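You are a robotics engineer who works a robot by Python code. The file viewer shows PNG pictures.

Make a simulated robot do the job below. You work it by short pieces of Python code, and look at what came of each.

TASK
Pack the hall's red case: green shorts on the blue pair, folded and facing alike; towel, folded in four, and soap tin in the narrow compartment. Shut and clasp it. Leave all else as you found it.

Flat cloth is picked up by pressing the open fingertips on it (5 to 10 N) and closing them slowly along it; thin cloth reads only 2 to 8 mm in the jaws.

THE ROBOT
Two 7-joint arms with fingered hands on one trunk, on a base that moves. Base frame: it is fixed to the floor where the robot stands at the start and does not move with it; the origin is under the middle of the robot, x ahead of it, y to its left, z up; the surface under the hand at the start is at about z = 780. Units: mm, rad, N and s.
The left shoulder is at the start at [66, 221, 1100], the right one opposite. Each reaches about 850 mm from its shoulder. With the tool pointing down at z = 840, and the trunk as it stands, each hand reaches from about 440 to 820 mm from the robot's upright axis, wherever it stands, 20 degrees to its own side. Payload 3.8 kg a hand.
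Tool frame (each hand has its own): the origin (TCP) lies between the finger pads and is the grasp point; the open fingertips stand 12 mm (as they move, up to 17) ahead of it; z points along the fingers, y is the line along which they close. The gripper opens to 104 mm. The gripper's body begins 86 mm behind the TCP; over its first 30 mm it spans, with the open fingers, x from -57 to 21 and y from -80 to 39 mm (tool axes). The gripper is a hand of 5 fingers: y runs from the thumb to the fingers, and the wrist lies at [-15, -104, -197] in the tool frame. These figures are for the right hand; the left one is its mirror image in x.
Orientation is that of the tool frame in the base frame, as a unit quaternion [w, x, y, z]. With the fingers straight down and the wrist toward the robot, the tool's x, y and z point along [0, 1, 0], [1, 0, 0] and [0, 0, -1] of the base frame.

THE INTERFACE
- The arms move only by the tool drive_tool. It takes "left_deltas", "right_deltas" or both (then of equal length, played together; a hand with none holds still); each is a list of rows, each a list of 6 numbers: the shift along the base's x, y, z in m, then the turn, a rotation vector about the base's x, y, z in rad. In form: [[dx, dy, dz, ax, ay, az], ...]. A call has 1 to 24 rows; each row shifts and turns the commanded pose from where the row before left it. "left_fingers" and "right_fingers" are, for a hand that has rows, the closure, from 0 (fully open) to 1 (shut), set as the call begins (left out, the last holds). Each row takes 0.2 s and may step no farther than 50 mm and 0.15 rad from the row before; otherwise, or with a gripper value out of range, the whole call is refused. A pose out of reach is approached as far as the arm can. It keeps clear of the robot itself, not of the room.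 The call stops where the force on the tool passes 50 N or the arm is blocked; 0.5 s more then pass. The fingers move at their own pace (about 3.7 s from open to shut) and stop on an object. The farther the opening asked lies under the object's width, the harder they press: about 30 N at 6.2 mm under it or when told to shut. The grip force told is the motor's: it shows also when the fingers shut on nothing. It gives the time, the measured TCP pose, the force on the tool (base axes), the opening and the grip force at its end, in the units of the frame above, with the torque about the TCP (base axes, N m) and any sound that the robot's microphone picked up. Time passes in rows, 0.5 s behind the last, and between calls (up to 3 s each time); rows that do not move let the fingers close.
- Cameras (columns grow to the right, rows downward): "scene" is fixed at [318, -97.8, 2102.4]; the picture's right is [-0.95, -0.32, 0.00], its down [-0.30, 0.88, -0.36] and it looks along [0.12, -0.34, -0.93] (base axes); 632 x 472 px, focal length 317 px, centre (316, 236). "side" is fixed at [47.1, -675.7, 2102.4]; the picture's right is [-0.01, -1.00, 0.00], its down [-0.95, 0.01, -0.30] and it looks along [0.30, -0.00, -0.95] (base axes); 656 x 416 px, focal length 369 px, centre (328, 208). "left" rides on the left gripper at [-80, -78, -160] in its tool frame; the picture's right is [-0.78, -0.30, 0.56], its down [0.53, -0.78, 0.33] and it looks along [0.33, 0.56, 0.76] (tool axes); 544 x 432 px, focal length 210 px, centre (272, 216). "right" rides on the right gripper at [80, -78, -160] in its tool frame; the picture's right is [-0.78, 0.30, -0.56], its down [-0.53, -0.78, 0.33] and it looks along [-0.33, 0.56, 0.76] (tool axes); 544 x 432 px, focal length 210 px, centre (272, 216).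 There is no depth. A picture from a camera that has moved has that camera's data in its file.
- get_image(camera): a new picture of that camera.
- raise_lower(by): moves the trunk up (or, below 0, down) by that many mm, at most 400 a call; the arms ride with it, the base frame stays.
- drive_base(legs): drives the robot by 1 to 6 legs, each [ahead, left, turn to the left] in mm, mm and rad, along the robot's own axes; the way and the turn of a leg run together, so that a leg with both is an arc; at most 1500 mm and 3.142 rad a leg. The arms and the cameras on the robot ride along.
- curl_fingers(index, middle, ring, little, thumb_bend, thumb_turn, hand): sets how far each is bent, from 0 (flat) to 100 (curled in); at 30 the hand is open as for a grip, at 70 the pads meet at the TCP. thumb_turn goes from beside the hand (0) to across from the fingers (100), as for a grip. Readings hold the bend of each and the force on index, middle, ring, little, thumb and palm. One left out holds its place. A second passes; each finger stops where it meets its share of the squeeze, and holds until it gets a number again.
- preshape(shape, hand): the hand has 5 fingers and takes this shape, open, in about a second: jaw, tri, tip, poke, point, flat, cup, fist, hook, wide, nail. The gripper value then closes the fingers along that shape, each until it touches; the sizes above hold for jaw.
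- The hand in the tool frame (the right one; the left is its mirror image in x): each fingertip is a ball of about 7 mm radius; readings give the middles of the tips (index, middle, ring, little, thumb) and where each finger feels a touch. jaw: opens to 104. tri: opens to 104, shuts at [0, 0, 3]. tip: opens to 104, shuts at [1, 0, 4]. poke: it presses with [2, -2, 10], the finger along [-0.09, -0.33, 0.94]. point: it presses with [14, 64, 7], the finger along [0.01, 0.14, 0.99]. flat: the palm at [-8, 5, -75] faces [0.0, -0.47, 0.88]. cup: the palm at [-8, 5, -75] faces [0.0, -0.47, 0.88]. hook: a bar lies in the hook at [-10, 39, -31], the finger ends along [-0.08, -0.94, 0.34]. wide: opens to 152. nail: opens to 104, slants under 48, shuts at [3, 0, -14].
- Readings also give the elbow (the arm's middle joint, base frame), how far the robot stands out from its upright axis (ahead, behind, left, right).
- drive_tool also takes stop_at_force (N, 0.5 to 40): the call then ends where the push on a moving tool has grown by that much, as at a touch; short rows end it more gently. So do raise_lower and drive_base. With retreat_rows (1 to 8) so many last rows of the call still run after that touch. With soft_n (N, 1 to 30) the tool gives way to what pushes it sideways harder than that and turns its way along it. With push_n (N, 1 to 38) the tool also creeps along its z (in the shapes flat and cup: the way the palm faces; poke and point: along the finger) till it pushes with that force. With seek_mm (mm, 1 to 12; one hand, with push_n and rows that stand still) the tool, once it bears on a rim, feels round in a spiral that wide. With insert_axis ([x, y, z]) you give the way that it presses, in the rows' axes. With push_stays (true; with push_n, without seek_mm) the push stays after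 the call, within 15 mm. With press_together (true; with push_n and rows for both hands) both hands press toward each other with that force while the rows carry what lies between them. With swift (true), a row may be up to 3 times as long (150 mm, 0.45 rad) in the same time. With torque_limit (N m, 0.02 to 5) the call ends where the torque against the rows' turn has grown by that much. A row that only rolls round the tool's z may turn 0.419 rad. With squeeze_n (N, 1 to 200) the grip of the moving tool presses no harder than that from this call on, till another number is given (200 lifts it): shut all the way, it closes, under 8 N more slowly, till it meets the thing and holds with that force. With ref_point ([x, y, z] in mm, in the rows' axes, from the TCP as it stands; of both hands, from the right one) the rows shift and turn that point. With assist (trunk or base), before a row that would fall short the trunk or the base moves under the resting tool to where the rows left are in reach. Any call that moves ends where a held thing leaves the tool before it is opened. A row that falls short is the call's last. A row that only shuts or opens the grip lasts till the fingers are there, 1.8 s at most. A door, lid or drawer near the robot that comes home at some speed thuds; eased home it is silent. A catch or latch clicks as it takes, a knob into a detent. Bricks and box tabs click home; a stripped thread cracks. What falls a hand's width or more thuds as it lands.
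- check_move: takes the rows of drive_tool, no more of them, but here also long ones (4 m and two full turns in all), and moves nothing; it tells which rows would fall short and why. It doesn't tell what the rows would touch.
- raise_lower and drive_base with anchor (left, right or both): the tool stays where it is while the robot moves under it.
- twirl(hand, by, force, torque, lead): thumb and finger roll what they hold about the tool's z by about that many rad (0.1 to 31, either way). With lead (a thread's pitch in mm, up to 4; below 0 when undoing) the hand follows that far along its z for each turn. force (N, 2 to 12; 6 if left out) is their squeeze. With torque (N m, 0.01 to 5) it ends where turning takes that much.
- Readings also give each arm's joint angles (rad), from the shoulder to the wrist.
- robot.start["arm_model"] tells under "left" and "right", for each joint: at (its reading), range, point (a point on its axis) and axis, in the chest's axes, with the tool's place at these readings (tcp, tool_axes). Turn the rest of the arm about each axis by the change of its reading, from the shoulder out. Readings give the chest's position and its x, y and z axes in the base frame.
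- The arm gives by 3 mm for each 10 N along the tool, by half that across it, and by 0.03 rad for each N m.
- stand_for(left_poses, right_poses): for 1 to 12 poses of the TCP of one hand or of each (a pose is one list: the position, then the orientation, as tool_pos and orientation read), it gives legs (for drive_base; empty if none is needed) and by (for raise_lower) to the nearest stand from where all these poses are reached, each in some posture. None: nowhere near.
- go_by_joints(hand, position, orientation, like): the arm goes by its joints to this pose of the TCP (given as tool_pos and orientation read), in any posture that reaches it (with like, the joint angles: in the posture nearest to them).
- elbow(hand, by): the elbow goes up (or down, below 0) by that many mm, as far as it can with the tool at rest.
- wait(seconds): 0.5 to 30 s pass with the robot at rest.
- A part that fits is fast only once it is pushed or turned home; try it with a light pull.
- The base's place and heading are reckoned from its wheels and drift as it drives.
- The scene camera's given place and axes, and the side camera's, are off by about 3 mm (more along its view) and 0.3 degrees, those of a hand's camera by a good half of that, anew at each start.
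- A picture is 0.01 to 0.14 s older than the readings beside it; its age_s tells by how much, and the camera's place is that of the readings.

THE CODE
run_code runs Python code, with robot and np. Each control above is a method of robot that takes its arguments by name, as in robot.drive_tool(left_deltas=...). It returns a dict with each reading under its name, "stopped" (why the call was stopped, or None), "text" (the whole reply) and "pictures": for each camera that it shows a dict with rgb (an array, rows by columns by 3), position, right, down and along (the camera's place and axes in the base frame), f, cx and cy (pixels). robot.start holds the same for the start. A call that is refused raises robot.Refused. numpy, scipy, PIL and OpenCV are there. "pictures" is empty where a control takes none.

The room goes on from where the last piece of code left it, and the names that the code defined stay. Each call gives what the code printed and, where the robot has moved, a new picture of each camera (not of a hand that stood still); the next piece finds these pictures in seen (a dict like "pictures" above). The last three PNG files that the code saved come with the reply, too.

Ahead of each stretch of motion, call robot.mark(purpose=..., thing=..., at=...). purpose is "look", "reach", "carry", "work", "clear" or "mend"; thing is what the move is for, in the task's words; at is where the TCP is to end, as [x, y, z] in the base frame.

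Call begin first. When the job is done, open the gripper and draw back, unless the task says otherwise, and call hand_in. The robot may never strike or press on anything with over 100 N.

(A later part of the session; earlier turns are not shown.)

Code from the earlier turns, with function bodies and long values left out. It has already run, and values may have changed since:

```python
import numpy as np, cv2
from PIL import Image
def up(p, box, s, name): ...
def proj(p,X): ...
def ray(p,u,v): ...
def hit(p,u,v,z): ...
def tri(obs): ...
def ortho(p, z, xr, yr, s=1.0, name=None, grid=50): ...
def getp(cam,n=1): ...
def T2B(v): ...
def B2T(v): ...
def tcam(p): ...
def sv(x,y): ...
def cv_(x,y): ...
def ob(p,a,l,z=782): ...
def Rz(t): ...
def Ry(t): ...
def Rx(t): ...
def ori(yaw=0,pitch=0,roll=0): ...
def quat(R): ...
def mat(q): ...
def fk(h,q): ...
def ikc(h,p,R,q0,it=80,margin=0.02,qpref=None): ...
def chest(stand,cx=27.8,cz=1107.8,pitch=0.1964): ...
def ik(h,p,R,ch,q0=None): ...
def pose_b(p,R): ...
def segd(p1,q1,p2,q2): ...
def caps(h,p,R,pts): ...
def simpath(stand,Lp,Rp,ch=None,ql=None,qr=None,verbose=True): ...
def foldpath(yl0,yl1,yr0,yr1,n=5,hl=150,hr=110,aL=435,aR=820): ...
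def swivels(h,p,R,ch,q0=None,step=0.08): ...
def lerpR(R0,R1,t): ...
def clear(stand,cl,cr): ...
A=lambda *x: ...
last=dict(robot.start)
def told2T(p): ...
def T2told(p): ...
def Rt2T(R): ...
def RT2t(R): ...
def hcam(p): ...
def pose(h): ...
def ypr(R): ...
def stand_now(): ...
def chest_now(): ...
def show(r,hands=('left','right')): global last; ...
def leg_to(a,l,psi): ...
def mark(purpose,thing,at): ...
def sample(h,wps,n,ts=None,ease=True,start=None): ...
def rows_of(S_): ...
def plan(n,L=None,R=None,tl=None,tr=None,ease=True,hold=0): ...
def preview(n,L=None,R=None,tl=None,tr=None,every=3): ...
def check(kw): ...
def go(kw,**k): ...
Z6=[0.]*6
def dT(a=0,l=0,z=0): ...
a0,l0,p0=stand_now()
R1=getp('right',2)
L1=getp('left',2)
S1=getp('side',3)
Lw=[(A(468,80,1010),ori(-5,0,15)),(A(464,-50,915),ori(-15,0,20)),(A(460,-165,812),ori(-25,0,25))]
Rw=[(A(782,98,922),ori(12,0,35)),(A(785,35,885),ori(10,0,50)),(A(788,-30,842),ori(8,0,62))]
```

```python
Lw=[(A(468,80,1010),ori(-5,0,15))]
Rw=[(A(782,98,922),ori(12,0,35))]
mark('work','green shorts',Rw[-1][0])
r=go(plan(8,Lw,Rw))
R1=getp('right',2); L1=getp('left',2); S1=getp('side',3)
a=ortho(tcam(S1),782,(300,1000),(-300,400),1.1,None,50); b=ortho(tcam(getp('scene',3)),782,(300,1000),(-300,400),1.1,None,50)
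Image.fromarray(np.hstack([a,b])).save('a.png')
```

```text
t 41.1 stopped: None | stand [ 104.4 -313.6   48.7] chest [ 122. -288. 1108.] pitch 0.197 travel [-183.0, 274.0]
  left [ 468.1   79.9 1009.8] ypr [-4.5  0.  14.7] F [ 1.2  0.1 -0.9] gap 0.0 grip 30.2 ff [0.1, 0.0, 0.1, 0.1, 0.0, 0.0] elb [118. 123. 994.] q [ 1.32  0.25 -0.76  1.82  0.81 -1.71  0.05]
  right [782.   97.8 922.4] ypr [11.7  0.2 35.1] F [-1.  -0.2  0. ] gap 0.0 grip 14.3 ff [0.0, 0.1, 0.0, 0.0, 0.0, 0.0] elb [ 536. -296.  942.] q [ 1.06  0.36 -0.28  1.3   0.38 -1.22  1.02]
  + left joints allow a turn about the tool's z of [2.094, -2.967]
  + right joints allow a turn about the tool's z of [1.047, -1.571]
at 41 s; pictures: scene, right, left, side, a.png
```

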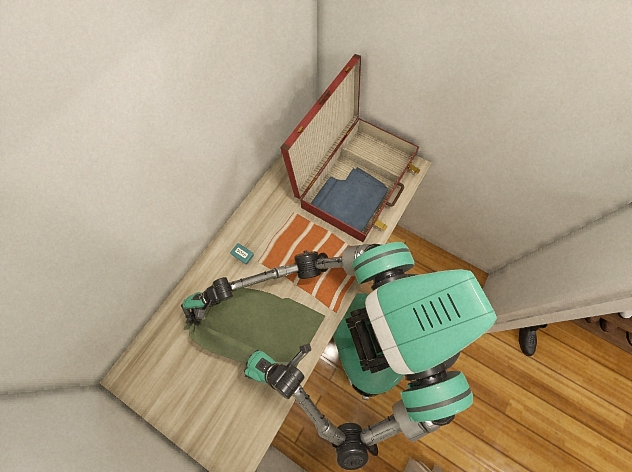

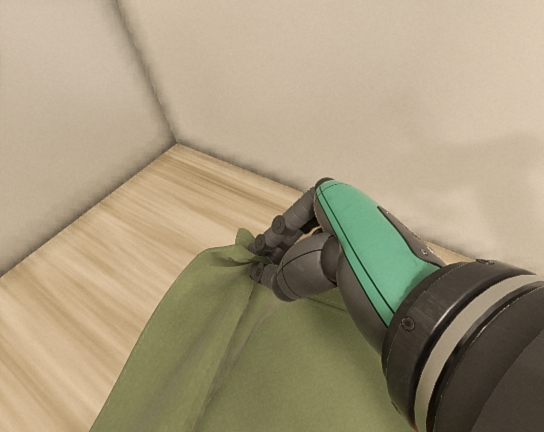

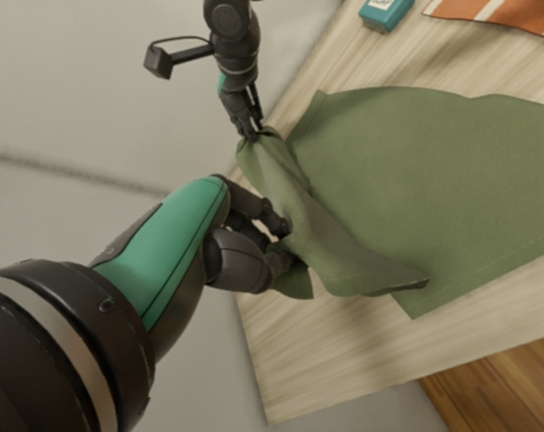

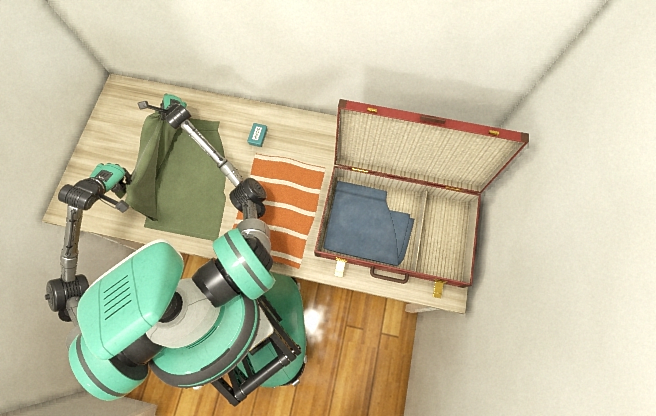

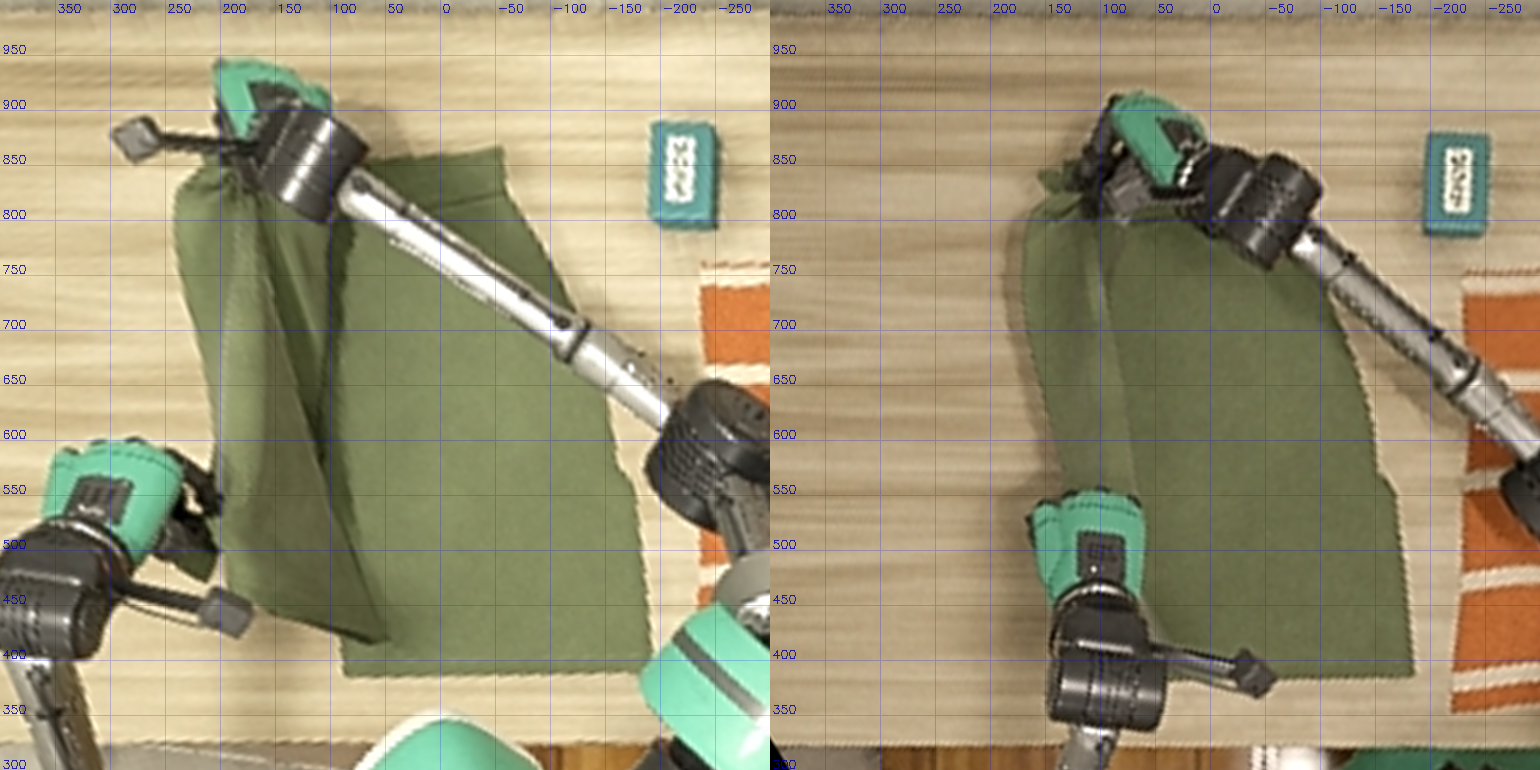

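```python
for yw,rl in [(8,60),(20,55),(-5,55)]:
    Lw=[(A(472,10,975),ori(-10,0,18)),(A(475,-75,900),ori(-17,0,22)),(A(476,-160,815),ori(-25,0,25))]
    Rw=[(A(784,58,902),ori((24+yw)/3,0,45)),(A(786,20,872),ori((12+2*yw)/3,0,52)),(A(787,-10,838),ori(yw,0,rl))]
    preview(12,Lw,Rw,tl=[1/3,2/3,1],tr=[1/3,2/3,1],every=12)
```

```text
[ 476. -160.  815.] [787. -10. 838.] err 0 0 elb [130.  43. 901.] [ 479. -429.  859.] {'arms': (97, 'fing', 'fore'), 'wallL': (368, 'elbow'), 'wallR': (607, 'elbow'), 'table': (7, 'elbow'), 'torso': (86, 'wrist')} 
     [ 1.    0.07 -1.39  1.98  0.28 -1.44  0.2 ] [ 0.44  0.5   0.04  1.59  0.73 -0.71  0.99]
[ 476. -160.  815.] [787. -10. 838.] err 0 0 elb [130.  43. 901.] [ 504. -419.  877.] {'arms': (106, 'cam', 'upper'), 'wallL': (368, 'elbow'), 'wallR': (617, 'elbow'), 'table': (25, 'elbow'), 'torso': (86, 'wrist')} 
     [ 1.    0.07 -1.39  1.98  0.28 -1.44  0.2 ] [ 0.55  0.55  0.03  1.45  1.02 -0.84  0.63]
[ 476. -160.  815.] [787. -10. 838.] err 0 0 elb [130.  43. 901.] [ 466. -415.  849.] {'arms': (61, 'fing', 'fore'), 'wallL': (368, 'elbow'), 'wallR': (621, 'elbow'), 'table': (-3, 'elbow'), 'torso': (86, 'wrist')} 
     [ 1.    0.07 -1.39  1.98  0.28 -1.44  0.2 ] [ 0.44  0.43 -0.01  1.7   0.24 -0.85  1.4 ]
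at 41 s; pictures: none, as the robot has not moved
```

```python
yw,rl=20,55
Lw=[(A(472,10,975),ori(-10,0,18)),(A(475,-75,900),ori(-17,0,22)),(A(476,-160,815),ori(-25,0,25))]
Rw=[(A(784,58,902),ori((24+yw)/3,0,45)),(A(786,20,872),ori((12+2*yw)/3,0,52)),(A(787,-10,836),ori(yw,0,rl))]
mark('work','green shorts',Lw[-1][0])
r=go(plan(14,Lw,Rw,tl=[1/3,2/3,1],tr=[1/3,2/3,1]))
def two(name,xr,yr,s=1.1,z=782):
    a=ortho(tcam(getp('side',3)),z,xr,yr,s,None,50); b=ortho(tcam(getp('scene',3)),z,xr,yr,s,None,50)
    Image.fromarray(np.hstack([a,b])).save(name)
two('a.png',(300,1000),(-350,250),1.3)
```

```text
t 44.7 stopped: None | stand [ 104.5 -313.6   48.7] chest [ 122. -288. 1107.] pitch 0.197 travel [-183.0, 274.0]
  left [ 477.7 -159.4  815.9] ypr [-25.   -0.   25.6] F [7.  4.4 0.9] gap 0.0 grip 30.5 ff [0.1, 0.1, 0.0, 0.1, 0.0, 0.0] elb [137.  56. 918.] q [ 1.08  0.08 -1.44  1.98  0.32 -1.42  0.26]
  right [785.2 -11.7 835. ] ypr [20.3 -0.4 55.2] F [-6.6 -3.8 -0.8] gap 0.0 grip 14.8 ff [0.1, 0.1, 0.0, 0.0, 0.0, 0.1] elb [ 499. -415.  873.] q [ 0.55  0.52  0.06  1.46  1.01 -0.87  0.61]
  + left joints allow a turn about the tool's z of [2.094, -1.396]
  + right joints allow a turn about the tool's z of [1.92, -1.222]
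at 45 s; pictures: scene, right, left, side, a.png
```

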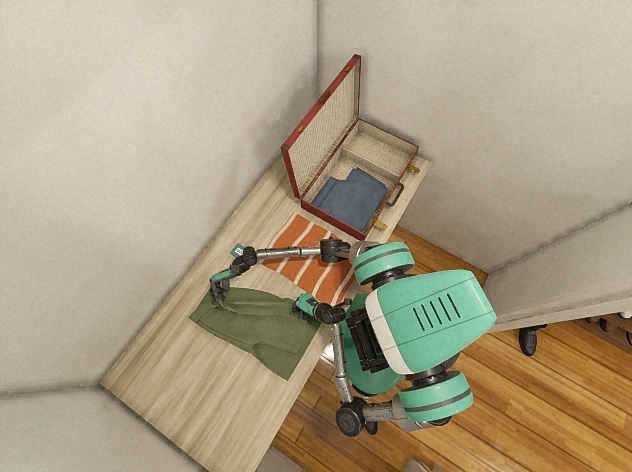

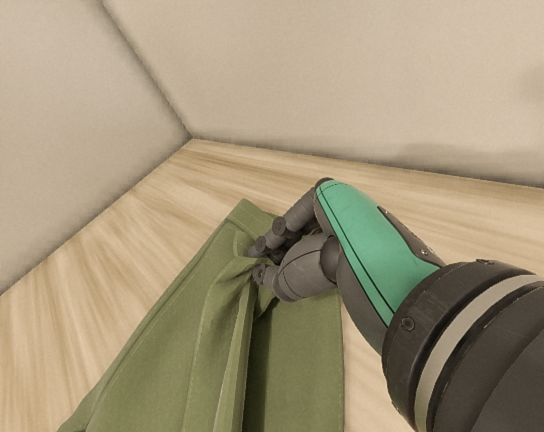

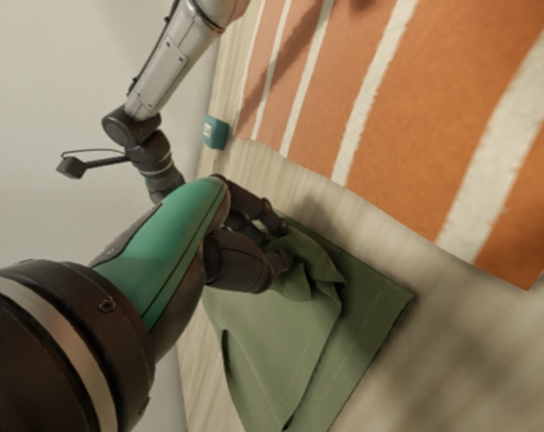

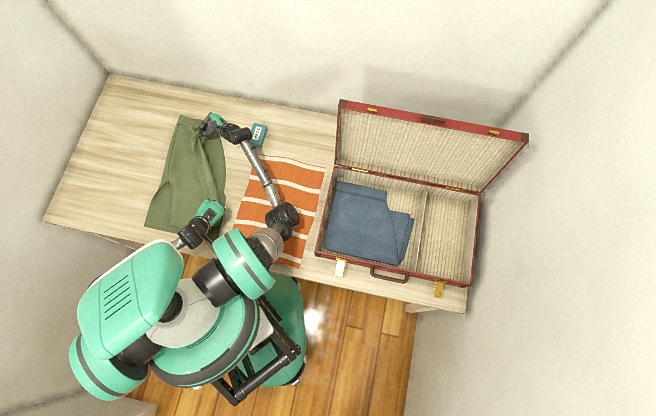

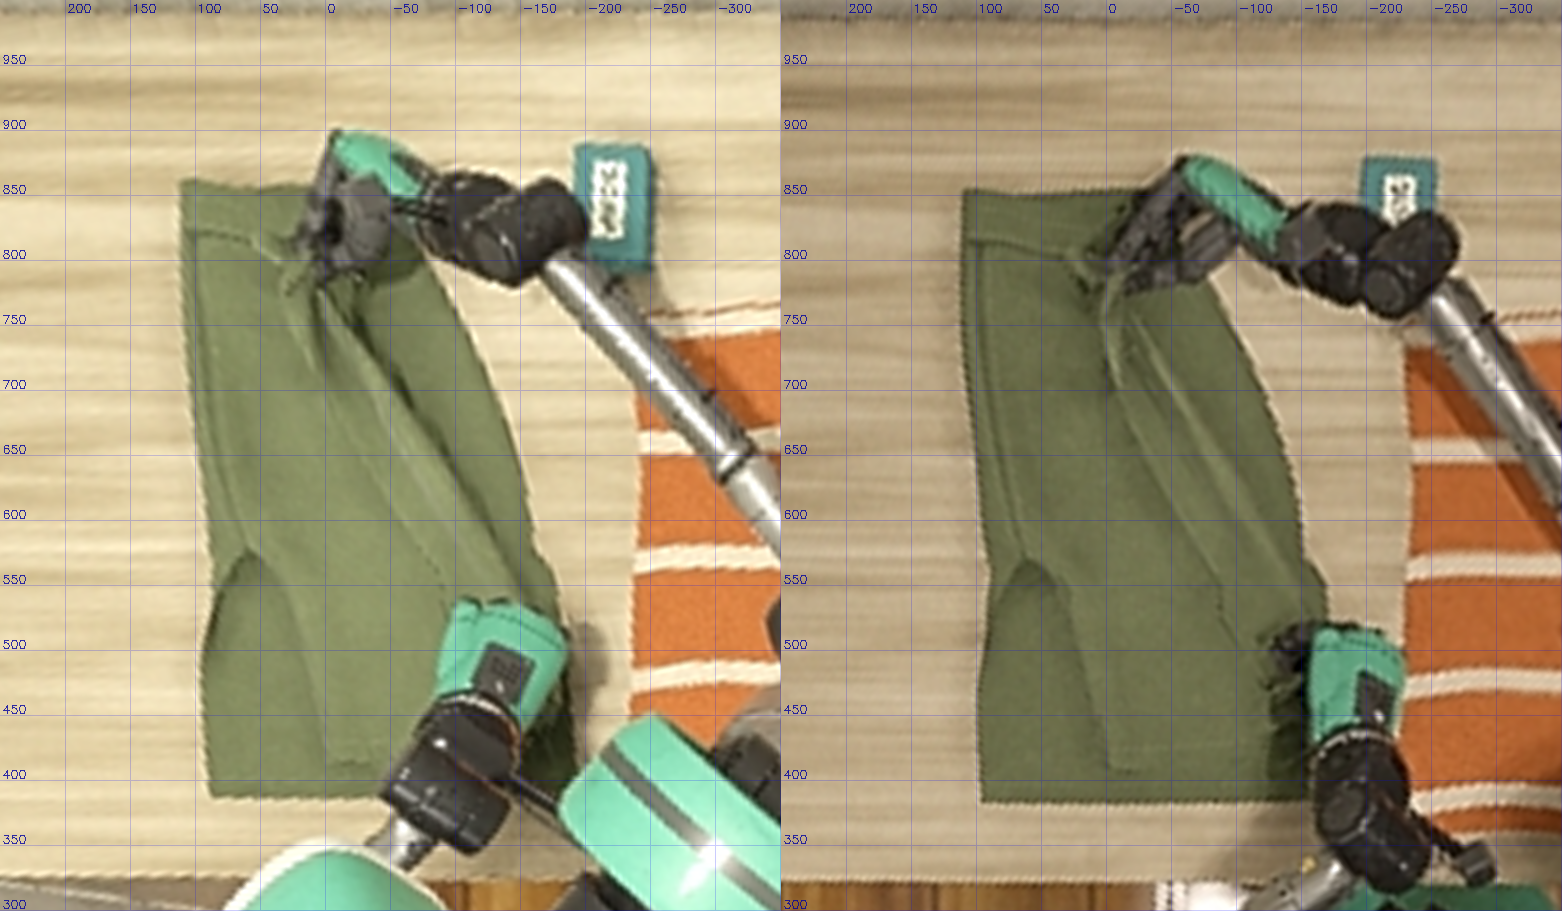

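```python
R1=getp('right',3); L1=getp('left',3)
up(R1,(130,170,370,432),4,'b.png'); up(L1,(190,190,430,432),4,'c.png')
print(last['right_fingertips'],last['left_fingertips'])
```

```text
[[8.5, -4.3, 2.0], [-10.1, 1.1, 4.8], [-28.6, 0.4, 0.9], [-43.2, 11.3, -12.7], [-3.7, -16.2, 3.1]] [[-10.3, 9.2, 2.4], [11.1, 3.9, 5.3], [26.7, -0.9, 1.0], [41.7, 0.8, -13.1], [-2.0, -4.1, 1.9]]
at 45 s; pictures: b.png, c.png
```

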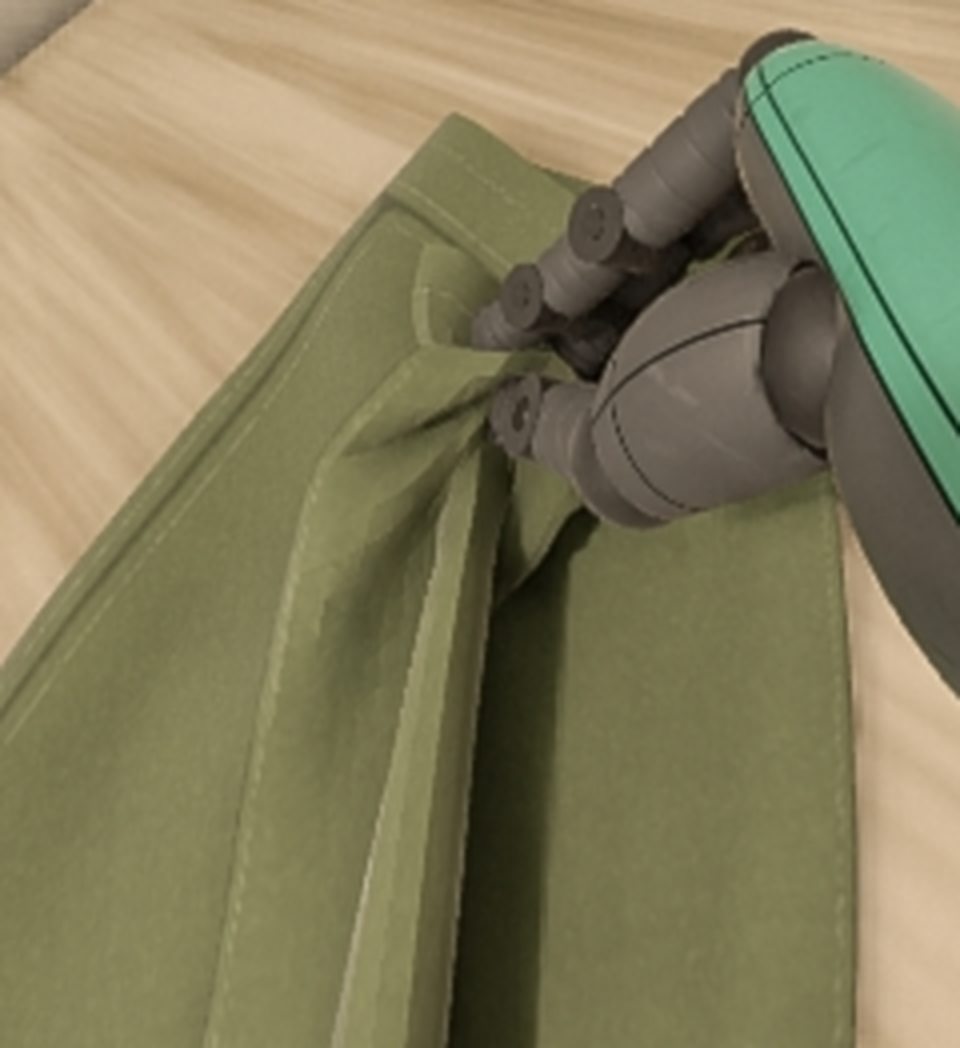

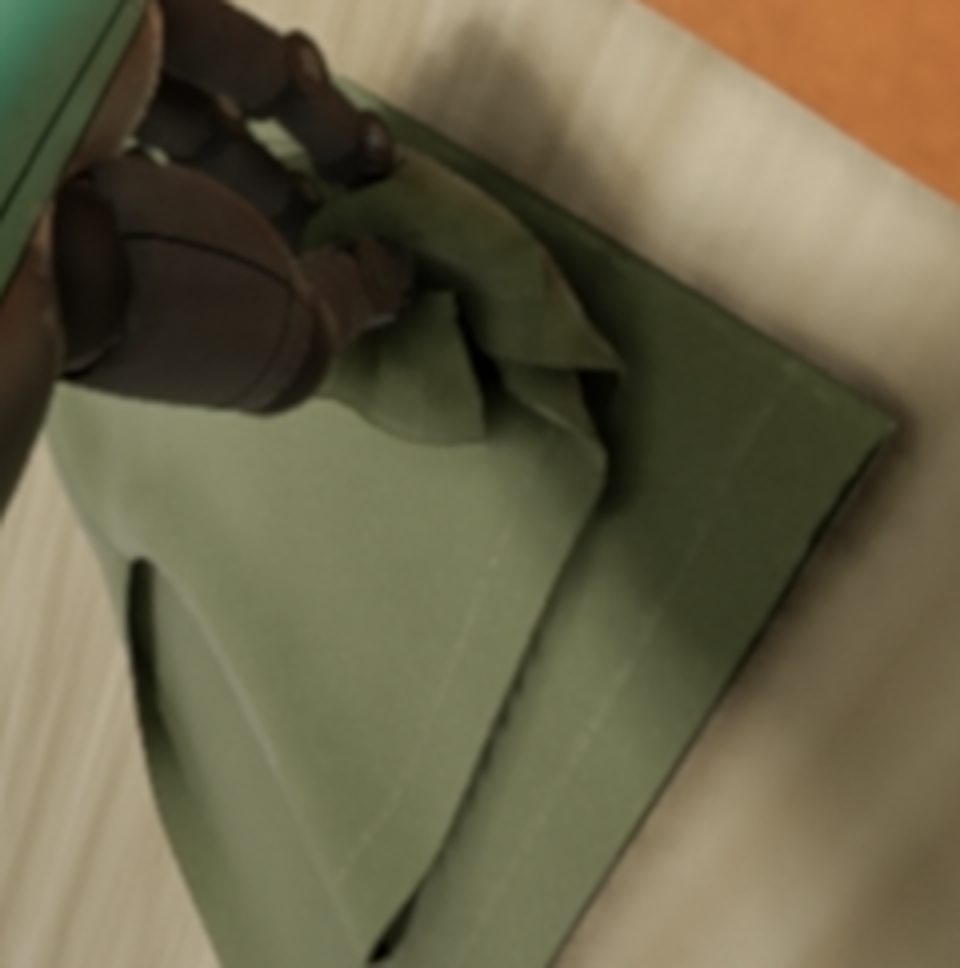

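```python
mark('clear','green shorts',[560,-40,920])
r=go(plan(3,[(A(486,-140,825),ori(-25,0,32))],None))
r=go(plan(14,[(A(484,-142,830),ori(-25,0,32)),(A(490,-130,885),ori(-22,0,25)),(A(560,-40,930),ori(-10,0,10))],None,tl=[.35,.65,1]),left_fingers=0.22)
two('a.png',(300,1000),(-350,250),1.3)
up(getp('right',3),(130,170,370,432),4,'b.png')
```

```text
t 46.3 stopped: None | stand [ 104.4 -313.6   48.7] chest [ 122. -288. 1107.] pitch 0.197 travel [-183.0, 274.0]
  left [ 484.3 -140.9  824.6] ypr [-25.2   0.   31.5] F [1.5 0.3 0.3] gap 0.0 grip 30.2 ff [0.0, 0.0, 0.0, 0.1, 0.0, 0.1] elb [138.  62. 926.] q [ 1.12  0.09 -1.46  1.99  0.26 -1.43  0.24]
  right [786.8 -11.  836.2] ypr [20.  -0.2 55.2] F [-1.6 -0.8 -0.2] gap 0.0 grip 14.9 ff [0.1, 0.0, 0.0, 0.0, 0.1, 0.0] elb [ 499. -414.  873.] q [ 0.55  0.52  0.06  1.45  1.   -0.86  0.61]
  + left joints allow a turn about the tool's z of [2.094, -1.396]
t 49.6 stopped: None | stand [ 104.5 -313.6   48.7] chest [ 122. -288. 1108.] pitch 0.197 travel [-183.0, 274.0]
  left [560.1 -39.2 930.5] ypr [-10.3  -0.3  10.1] F [ 0.1  0.1 -0.1] gap 82.5 grip 0.0 ff [0.1, 0.0, 0.0, 0.0, 0.0, 0.0] elb [180.  69. 984.] q [ 1.3  -0.02 -1.01  1.57  0.73 -1.48  0.16]
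  right [786.9 -10.4 836.5] ypr [20.  -0.2 55.2] F [-0.3 -0.1  0.1] gap 0.0 grip 14.8 ff [0.0, 0.0, 0.0, 0.0, 0.1, 0.0] elb [ 499. -414.  873.] q [ 0.55  0.52  0.06  1.45  1.   -0.86  0.61]
  + left joints allow a turn about the tool's z of [1.396, -1.745]
at 50 s; pictures: scene, left, side, a.png, b.png
```

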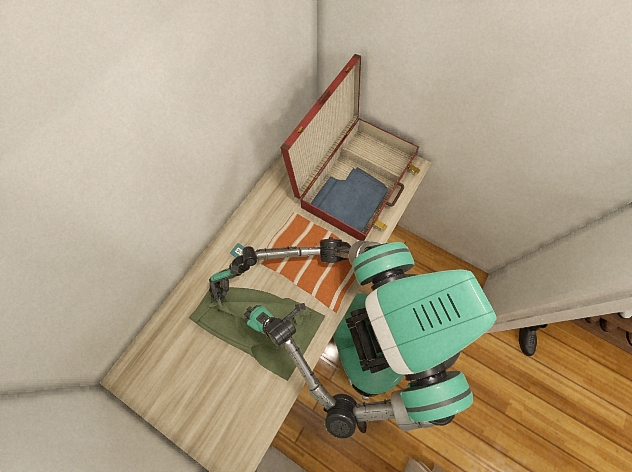

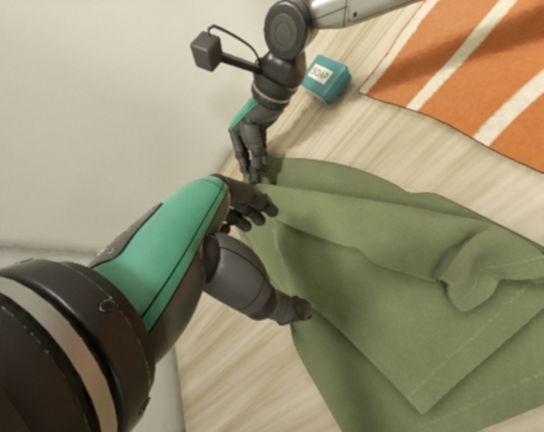

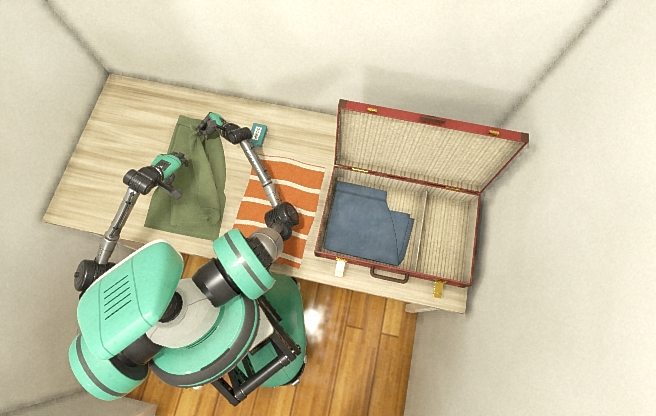

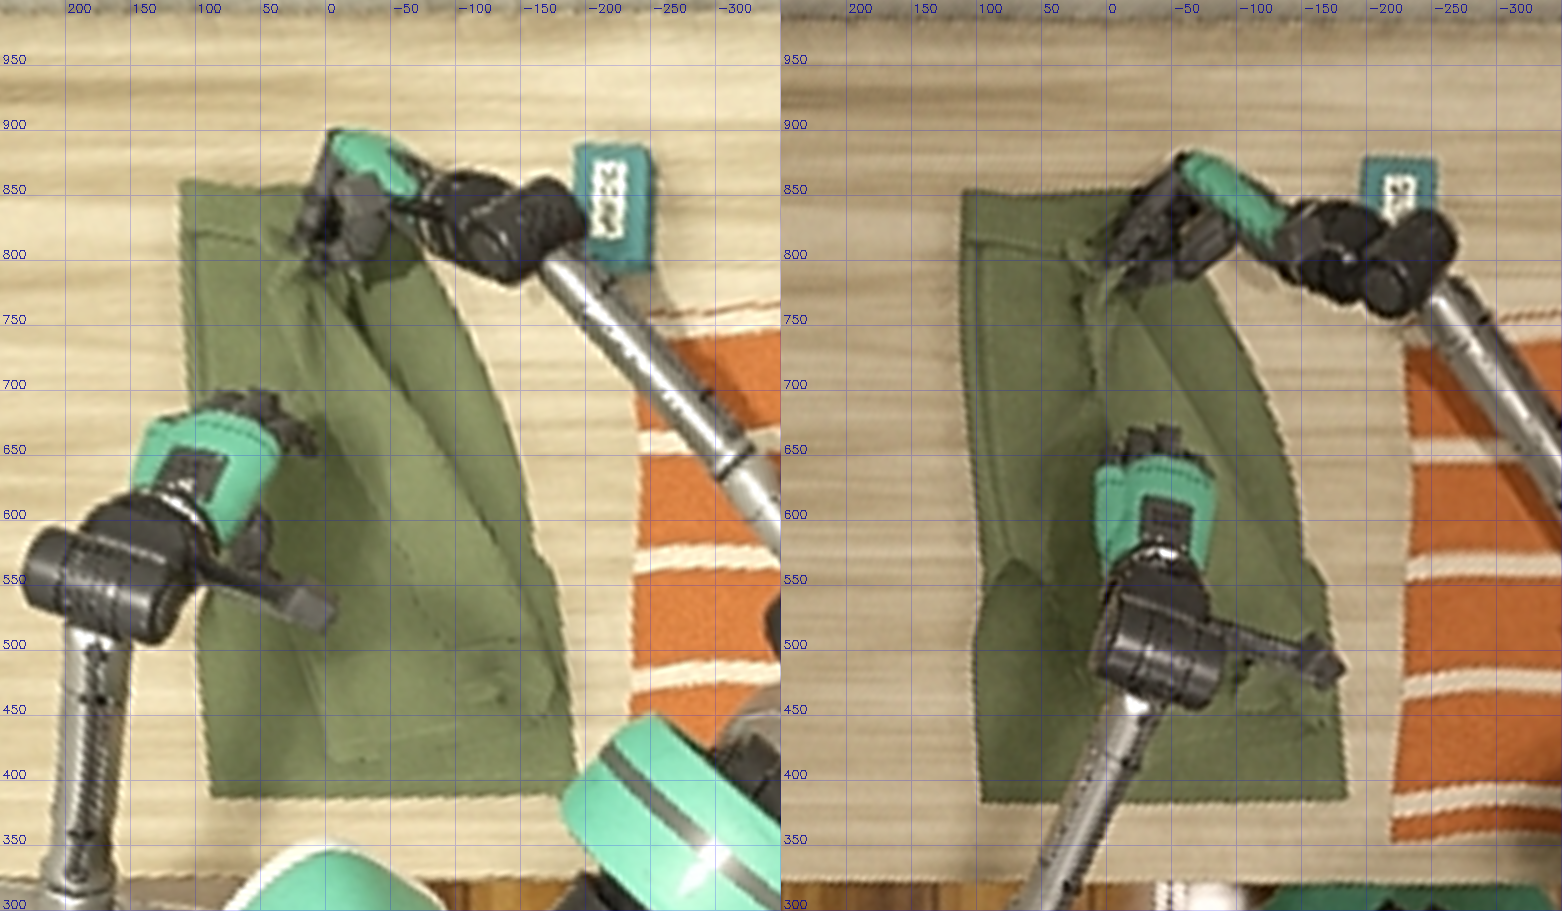

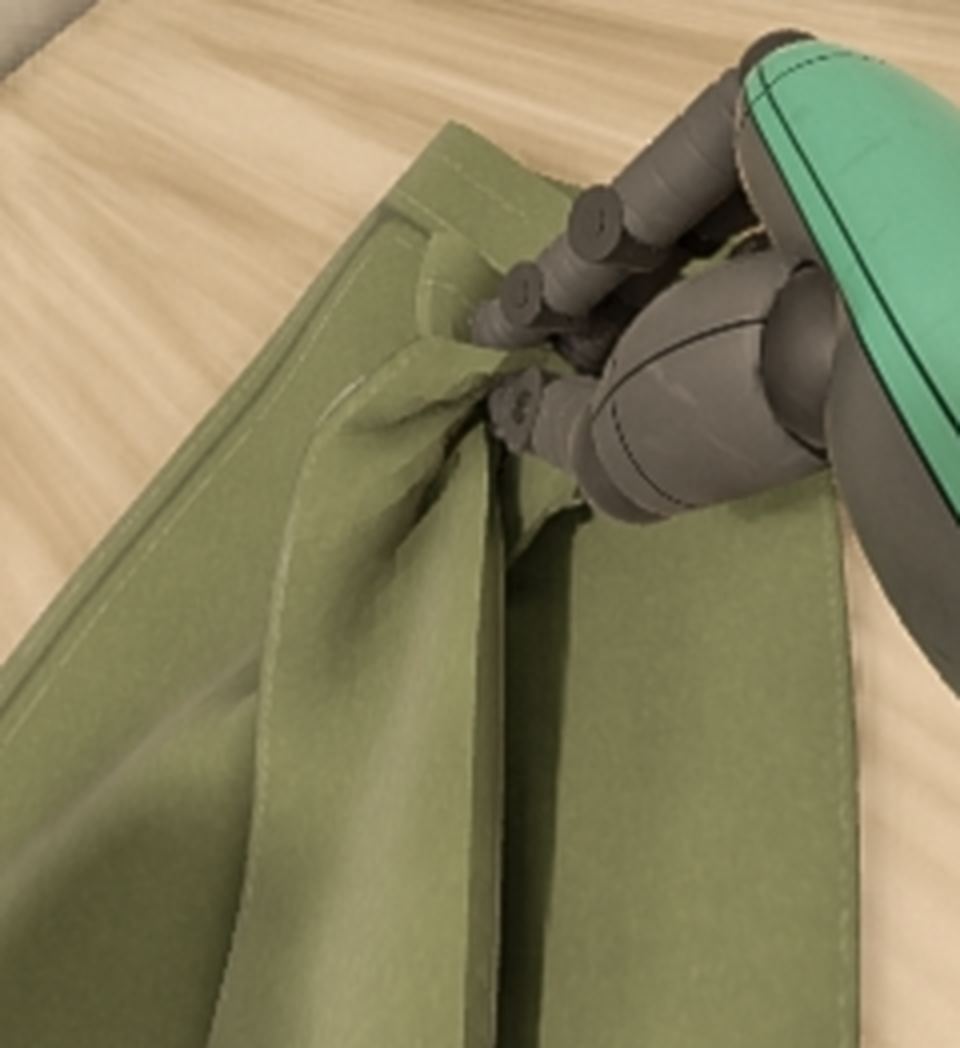

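```python
L1=getp('left',4); S1=getp('side',4); C1=getp('scene',4)
def enh(im):
    lab=cv2.cvtColor(im,cv2.COLOR_RGB2LAB); lab[...,0]=cv2.createCLAHE(3.0,(3,3)).apply(lab[...,0]); return cv2.cvtColor(lab,cv2.COLOR_LAB2RGB)
def upe(p,box,s,name):
    x0,y0,x1,y1=box
    Image.fromarray(enh(np.ascontiguousarray(p['rgb'][y0:y1,x0:x1]))).resize(((x1-x0)*s,(y1-y0)*s),Image.BICUBIC).save(name)
upe(L1,(240,140,544,432),4,'a.png')
a=enh(ortho(hcam(L1),800,(370,640),(-230,40),2.4,None,30)); b=enh(ortho(tcam(S1),800,(370,640),(-230,40),2.4,None,30))
Image.fromarray(np.hstack([a,b])).save('b.png')
import shutil; print(shutil.which('gcc'),shutil.which('cc'))
```

```text
None None
at 50 s; pictures: a.png, b.png
```

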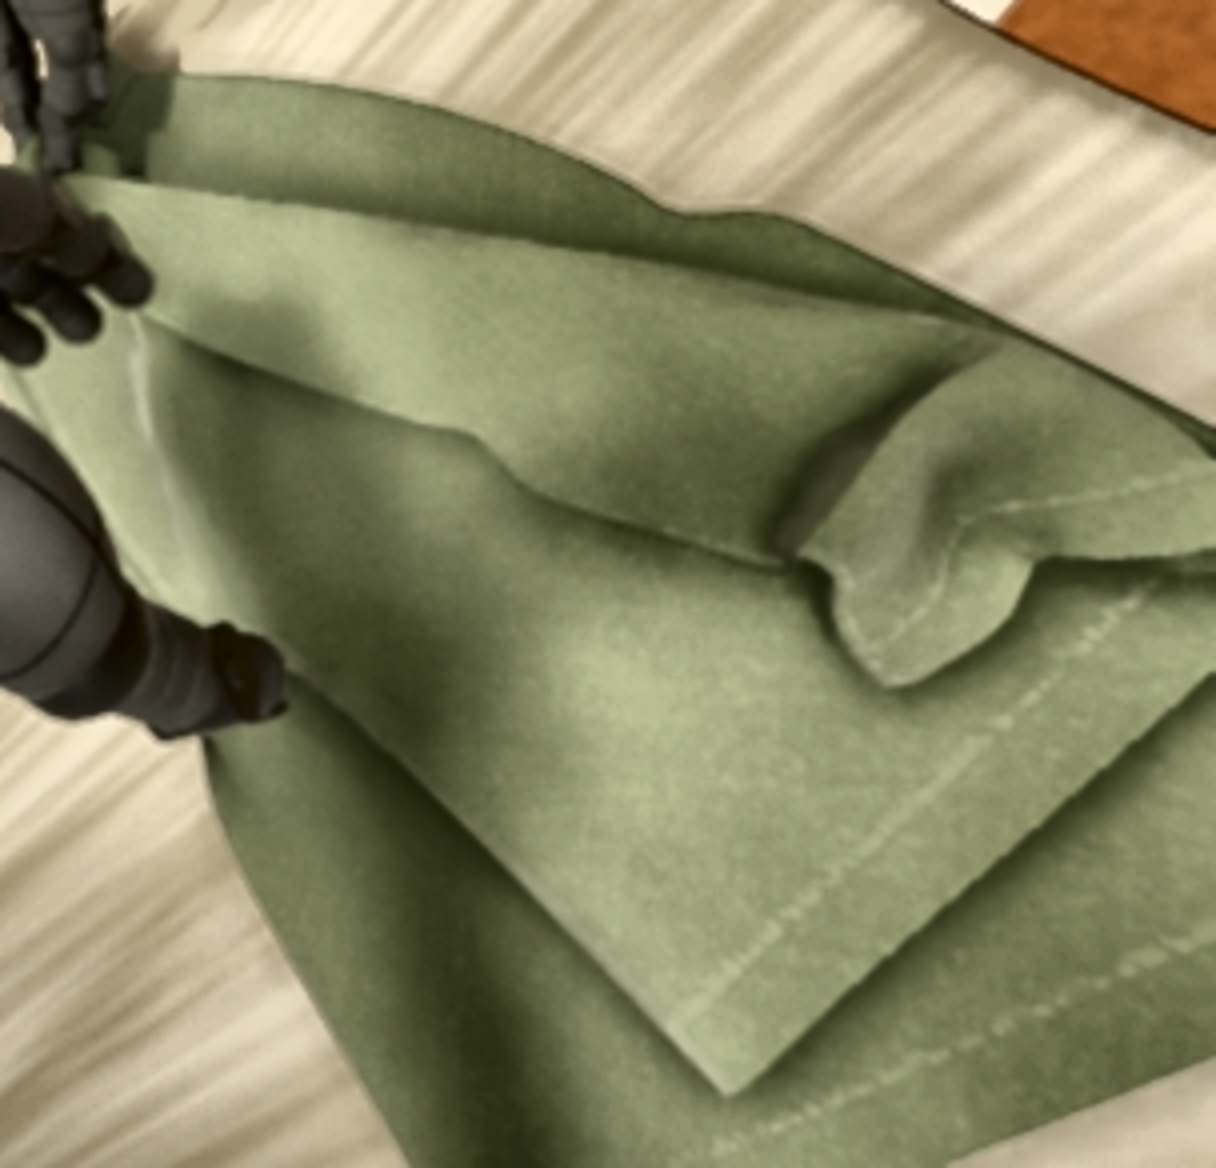

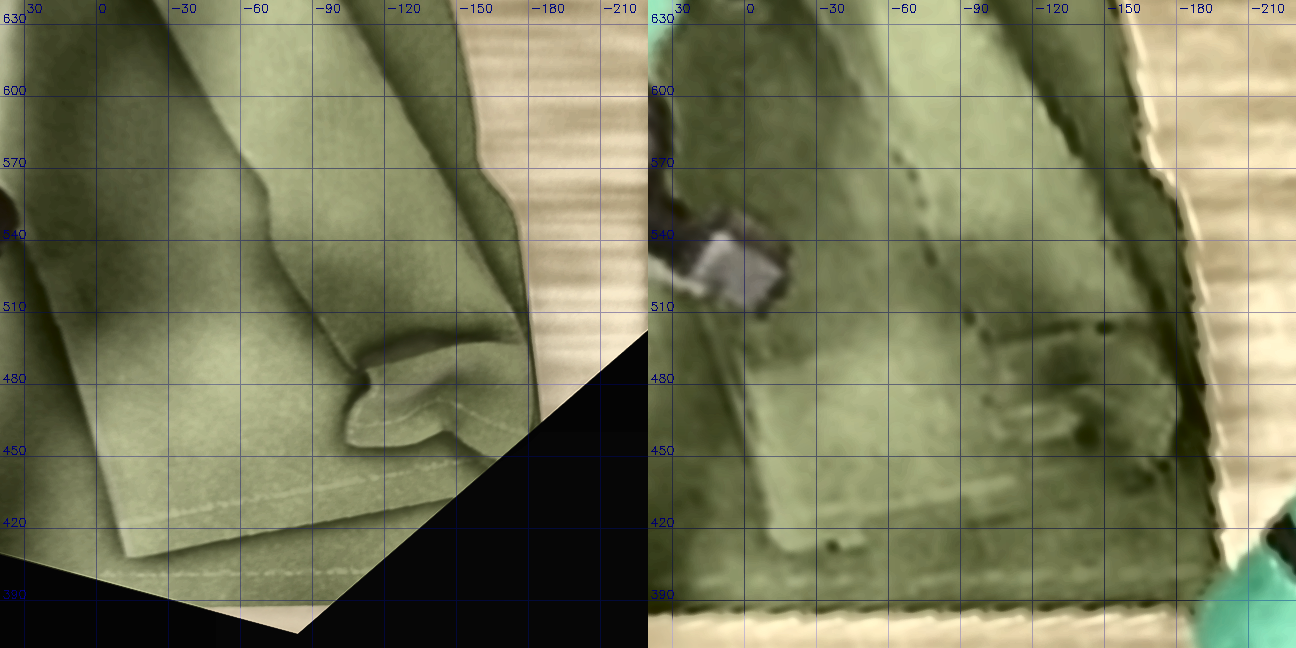

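```python
print(hcam(L1)['position'].round())
Lw=[(A(482,-112,860),ori(2,0,-4)),(A(476,-121,810),ori(5,0,-6))]
preview(8,Lw,None,tl=[.6,1],every=8)
mark('mend','green shorts',Lw[-1][0])
r=go(plan(9,Lw,None,tl=[.6,1]),left_fingers=0.4)
upe(getp('left',3),(200,150,420,380),4,'a.png'); print(last['left_fingertips'])
```

```text
[ 465. -132. 1075.]
[ 476. -121.  810.] [787. -10. 836.] err 0 0 elb [ 98.  50. 885.] [ 500. -414.  873.] {'arms': (147, 'cam', 'upper'), 'wallL': (361, 'elbow'), 'wallR': (622, 'elbow'), 'table': (21, 'elbow'), 'torso': (142, 'fore')} 
     [ 0.9   0.16 -1.15  1.94  0.48 -1.42  0.63] [ 0.55  0.52  0.06  1.45  1.   -0.86  0.61]
t 51.8 stopped: None | stand [ 104.5 -313.6   48.7] chest [ 121. -288. 1108.] pitch 0.197 travel [-183.0, 274.0]
  left [ 476.3 -121.7  809.9] ypr [ 5.2 -0.  -5.9] F [ 0.1  0.  -0.1] gap 62.6 grip 0.1 ff [0.0, 0.1, 0.0, 0.0, 0.0, 0.0] elb [ 98.  46. 883.] q [ 0.89  0.15 -1.14  1.94  0.47 -1.43  0.63]
  right [786.8 -10.5 836.4] ypr [20.  -0.2 55.2] F [-0.2 -0.2 -0.1] gap 0.0 grip 14.8 ff [0.0, 0.1, 0.0, 0.1, 0.0, 0.1] elb [ 499. -414.  873.] q [ 0.55  0.52  0.06  1.45  1.   -0.86  0.61]
  + left joints allow a turn about the tool's z of [2.793, -0.873]
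[[-6.2, 37.8, 3.0], [10.5, 37.3, 4.4], [26.7, 38.7, 0.9], [43.2, 41.3, -12.4], [-0.1, -39.6, 2.5]]
at 52 s; pictures: scene, left, side, a.png
```

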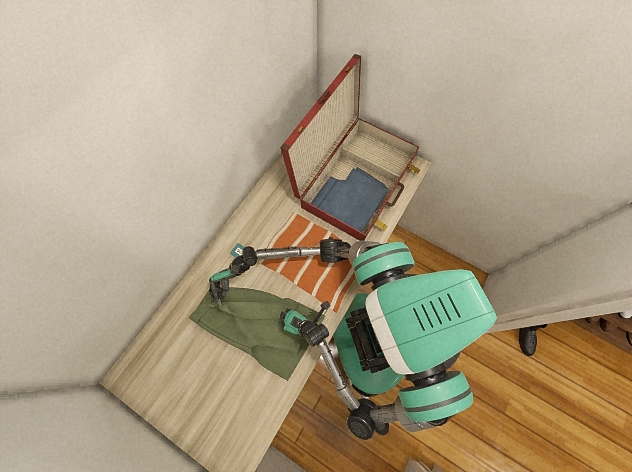

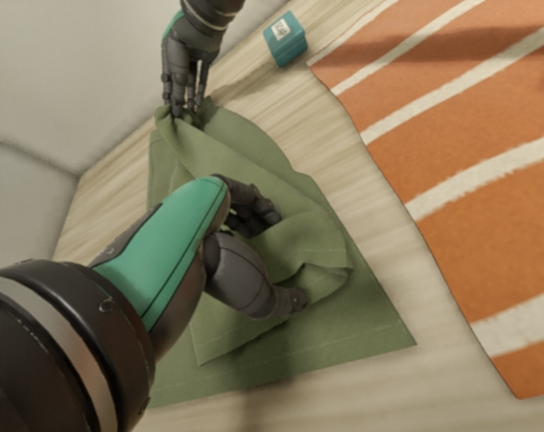

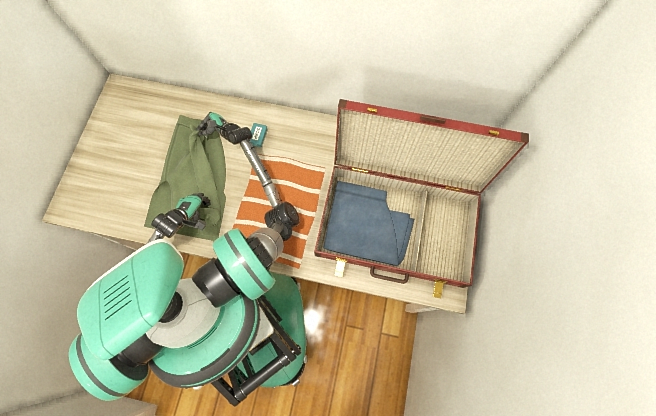

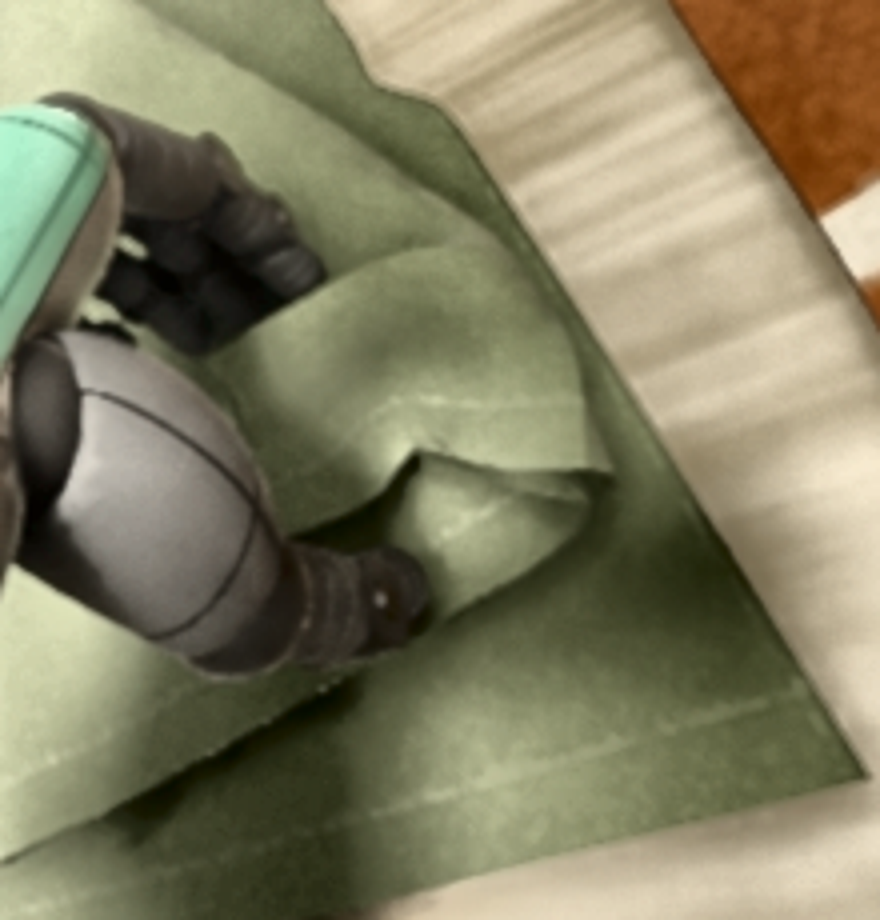

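```python
L2=getp('left',2)
for nm,a,b in [('notch',(498.75,280),(303.75,263)),('ridge end',(440,278),(251.25,239.5)),('kink',(480.5,270.5),(296.25,251.25)),('inner corner',(422.5,414),(199,365)),('step',(410,192.5),(294,170))]:
    print(nm,tri([(hcam(L1),*a),(hcam(L2),*b)]))
print(hit(hcam(L2),416,344,784))
```

```text
notch (array([ 461. , -144.3,  808.2]), array([0.5, 0.5]))
ridge end (array([ 483.6, -116.5,  841.8]), array([0.7, 0.7]))
kink (array([ 473.1, -141.2,  808.8]), array([0.4, 0.4]))
inner corner (array([409. , -14.4, 800.9]), array([1., 1.]))
step (array([ 574.6, -162. ,  790.1]), array([0.4, 0.4]))
[ 387.39319799 -195.23825885  784.        ]
at 52 s; pictures: none, as the robot has not moved
```

```python
r=go(dict(left_deltas=[Z6]*4),left_fingers=1,squeeze_n=15)
print(last['left_fingertips'])
upe(getp('left',2),(200,150,420,380),4,'a.png')
```

```text
t 55.1 stopped: None | stand [ 104.5 -313.6   48.7] chest [ 121. -288. 1108.] pitch 0.197 travel [-183.0, 274.0]
  left [ 476.6 -121.5  810. ] ypr [ 5.2 -0.  -5.9] F [1.1 0.1 0.4] gap 0.0 grip 15.0 ff [0.0, 0.1, 0.1, 0.0, 0.0, 0.0] elb [ 98.  46. 883.] q [ 0.89  0.15 -1.14  1.94  0.47 -1.43  0.63]
  right [786.8 -10.6 836.3] ypr [20.  -0.2 55.2] F [-0.4 -0.3 -0.1] gap 0.0 grip 15.2 ff [0.0, 0.0, 0.1, 0.1, 0.1, 0.0] elb [ 499. -414.  873.] q [ 0.55  0.52  0.06  1.45  1.   -0.86  0.61]
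  + left_mean force [0.51, -0.1, 0.11]
  + right_mean force [-0.35, -0.21, -0.12]
  + left joints allow a turn about the tool's z of [2.793, -0.873]
[[-4.0, 4.3, 4.7], [11.0, 2.0, 4.4], [28.0, -0.5, -0.4], [43.3, 0.7, -12.0], [0.7, -11.4, 3.9]]
at 55 s; pictures: scene, left, side, a.png
```

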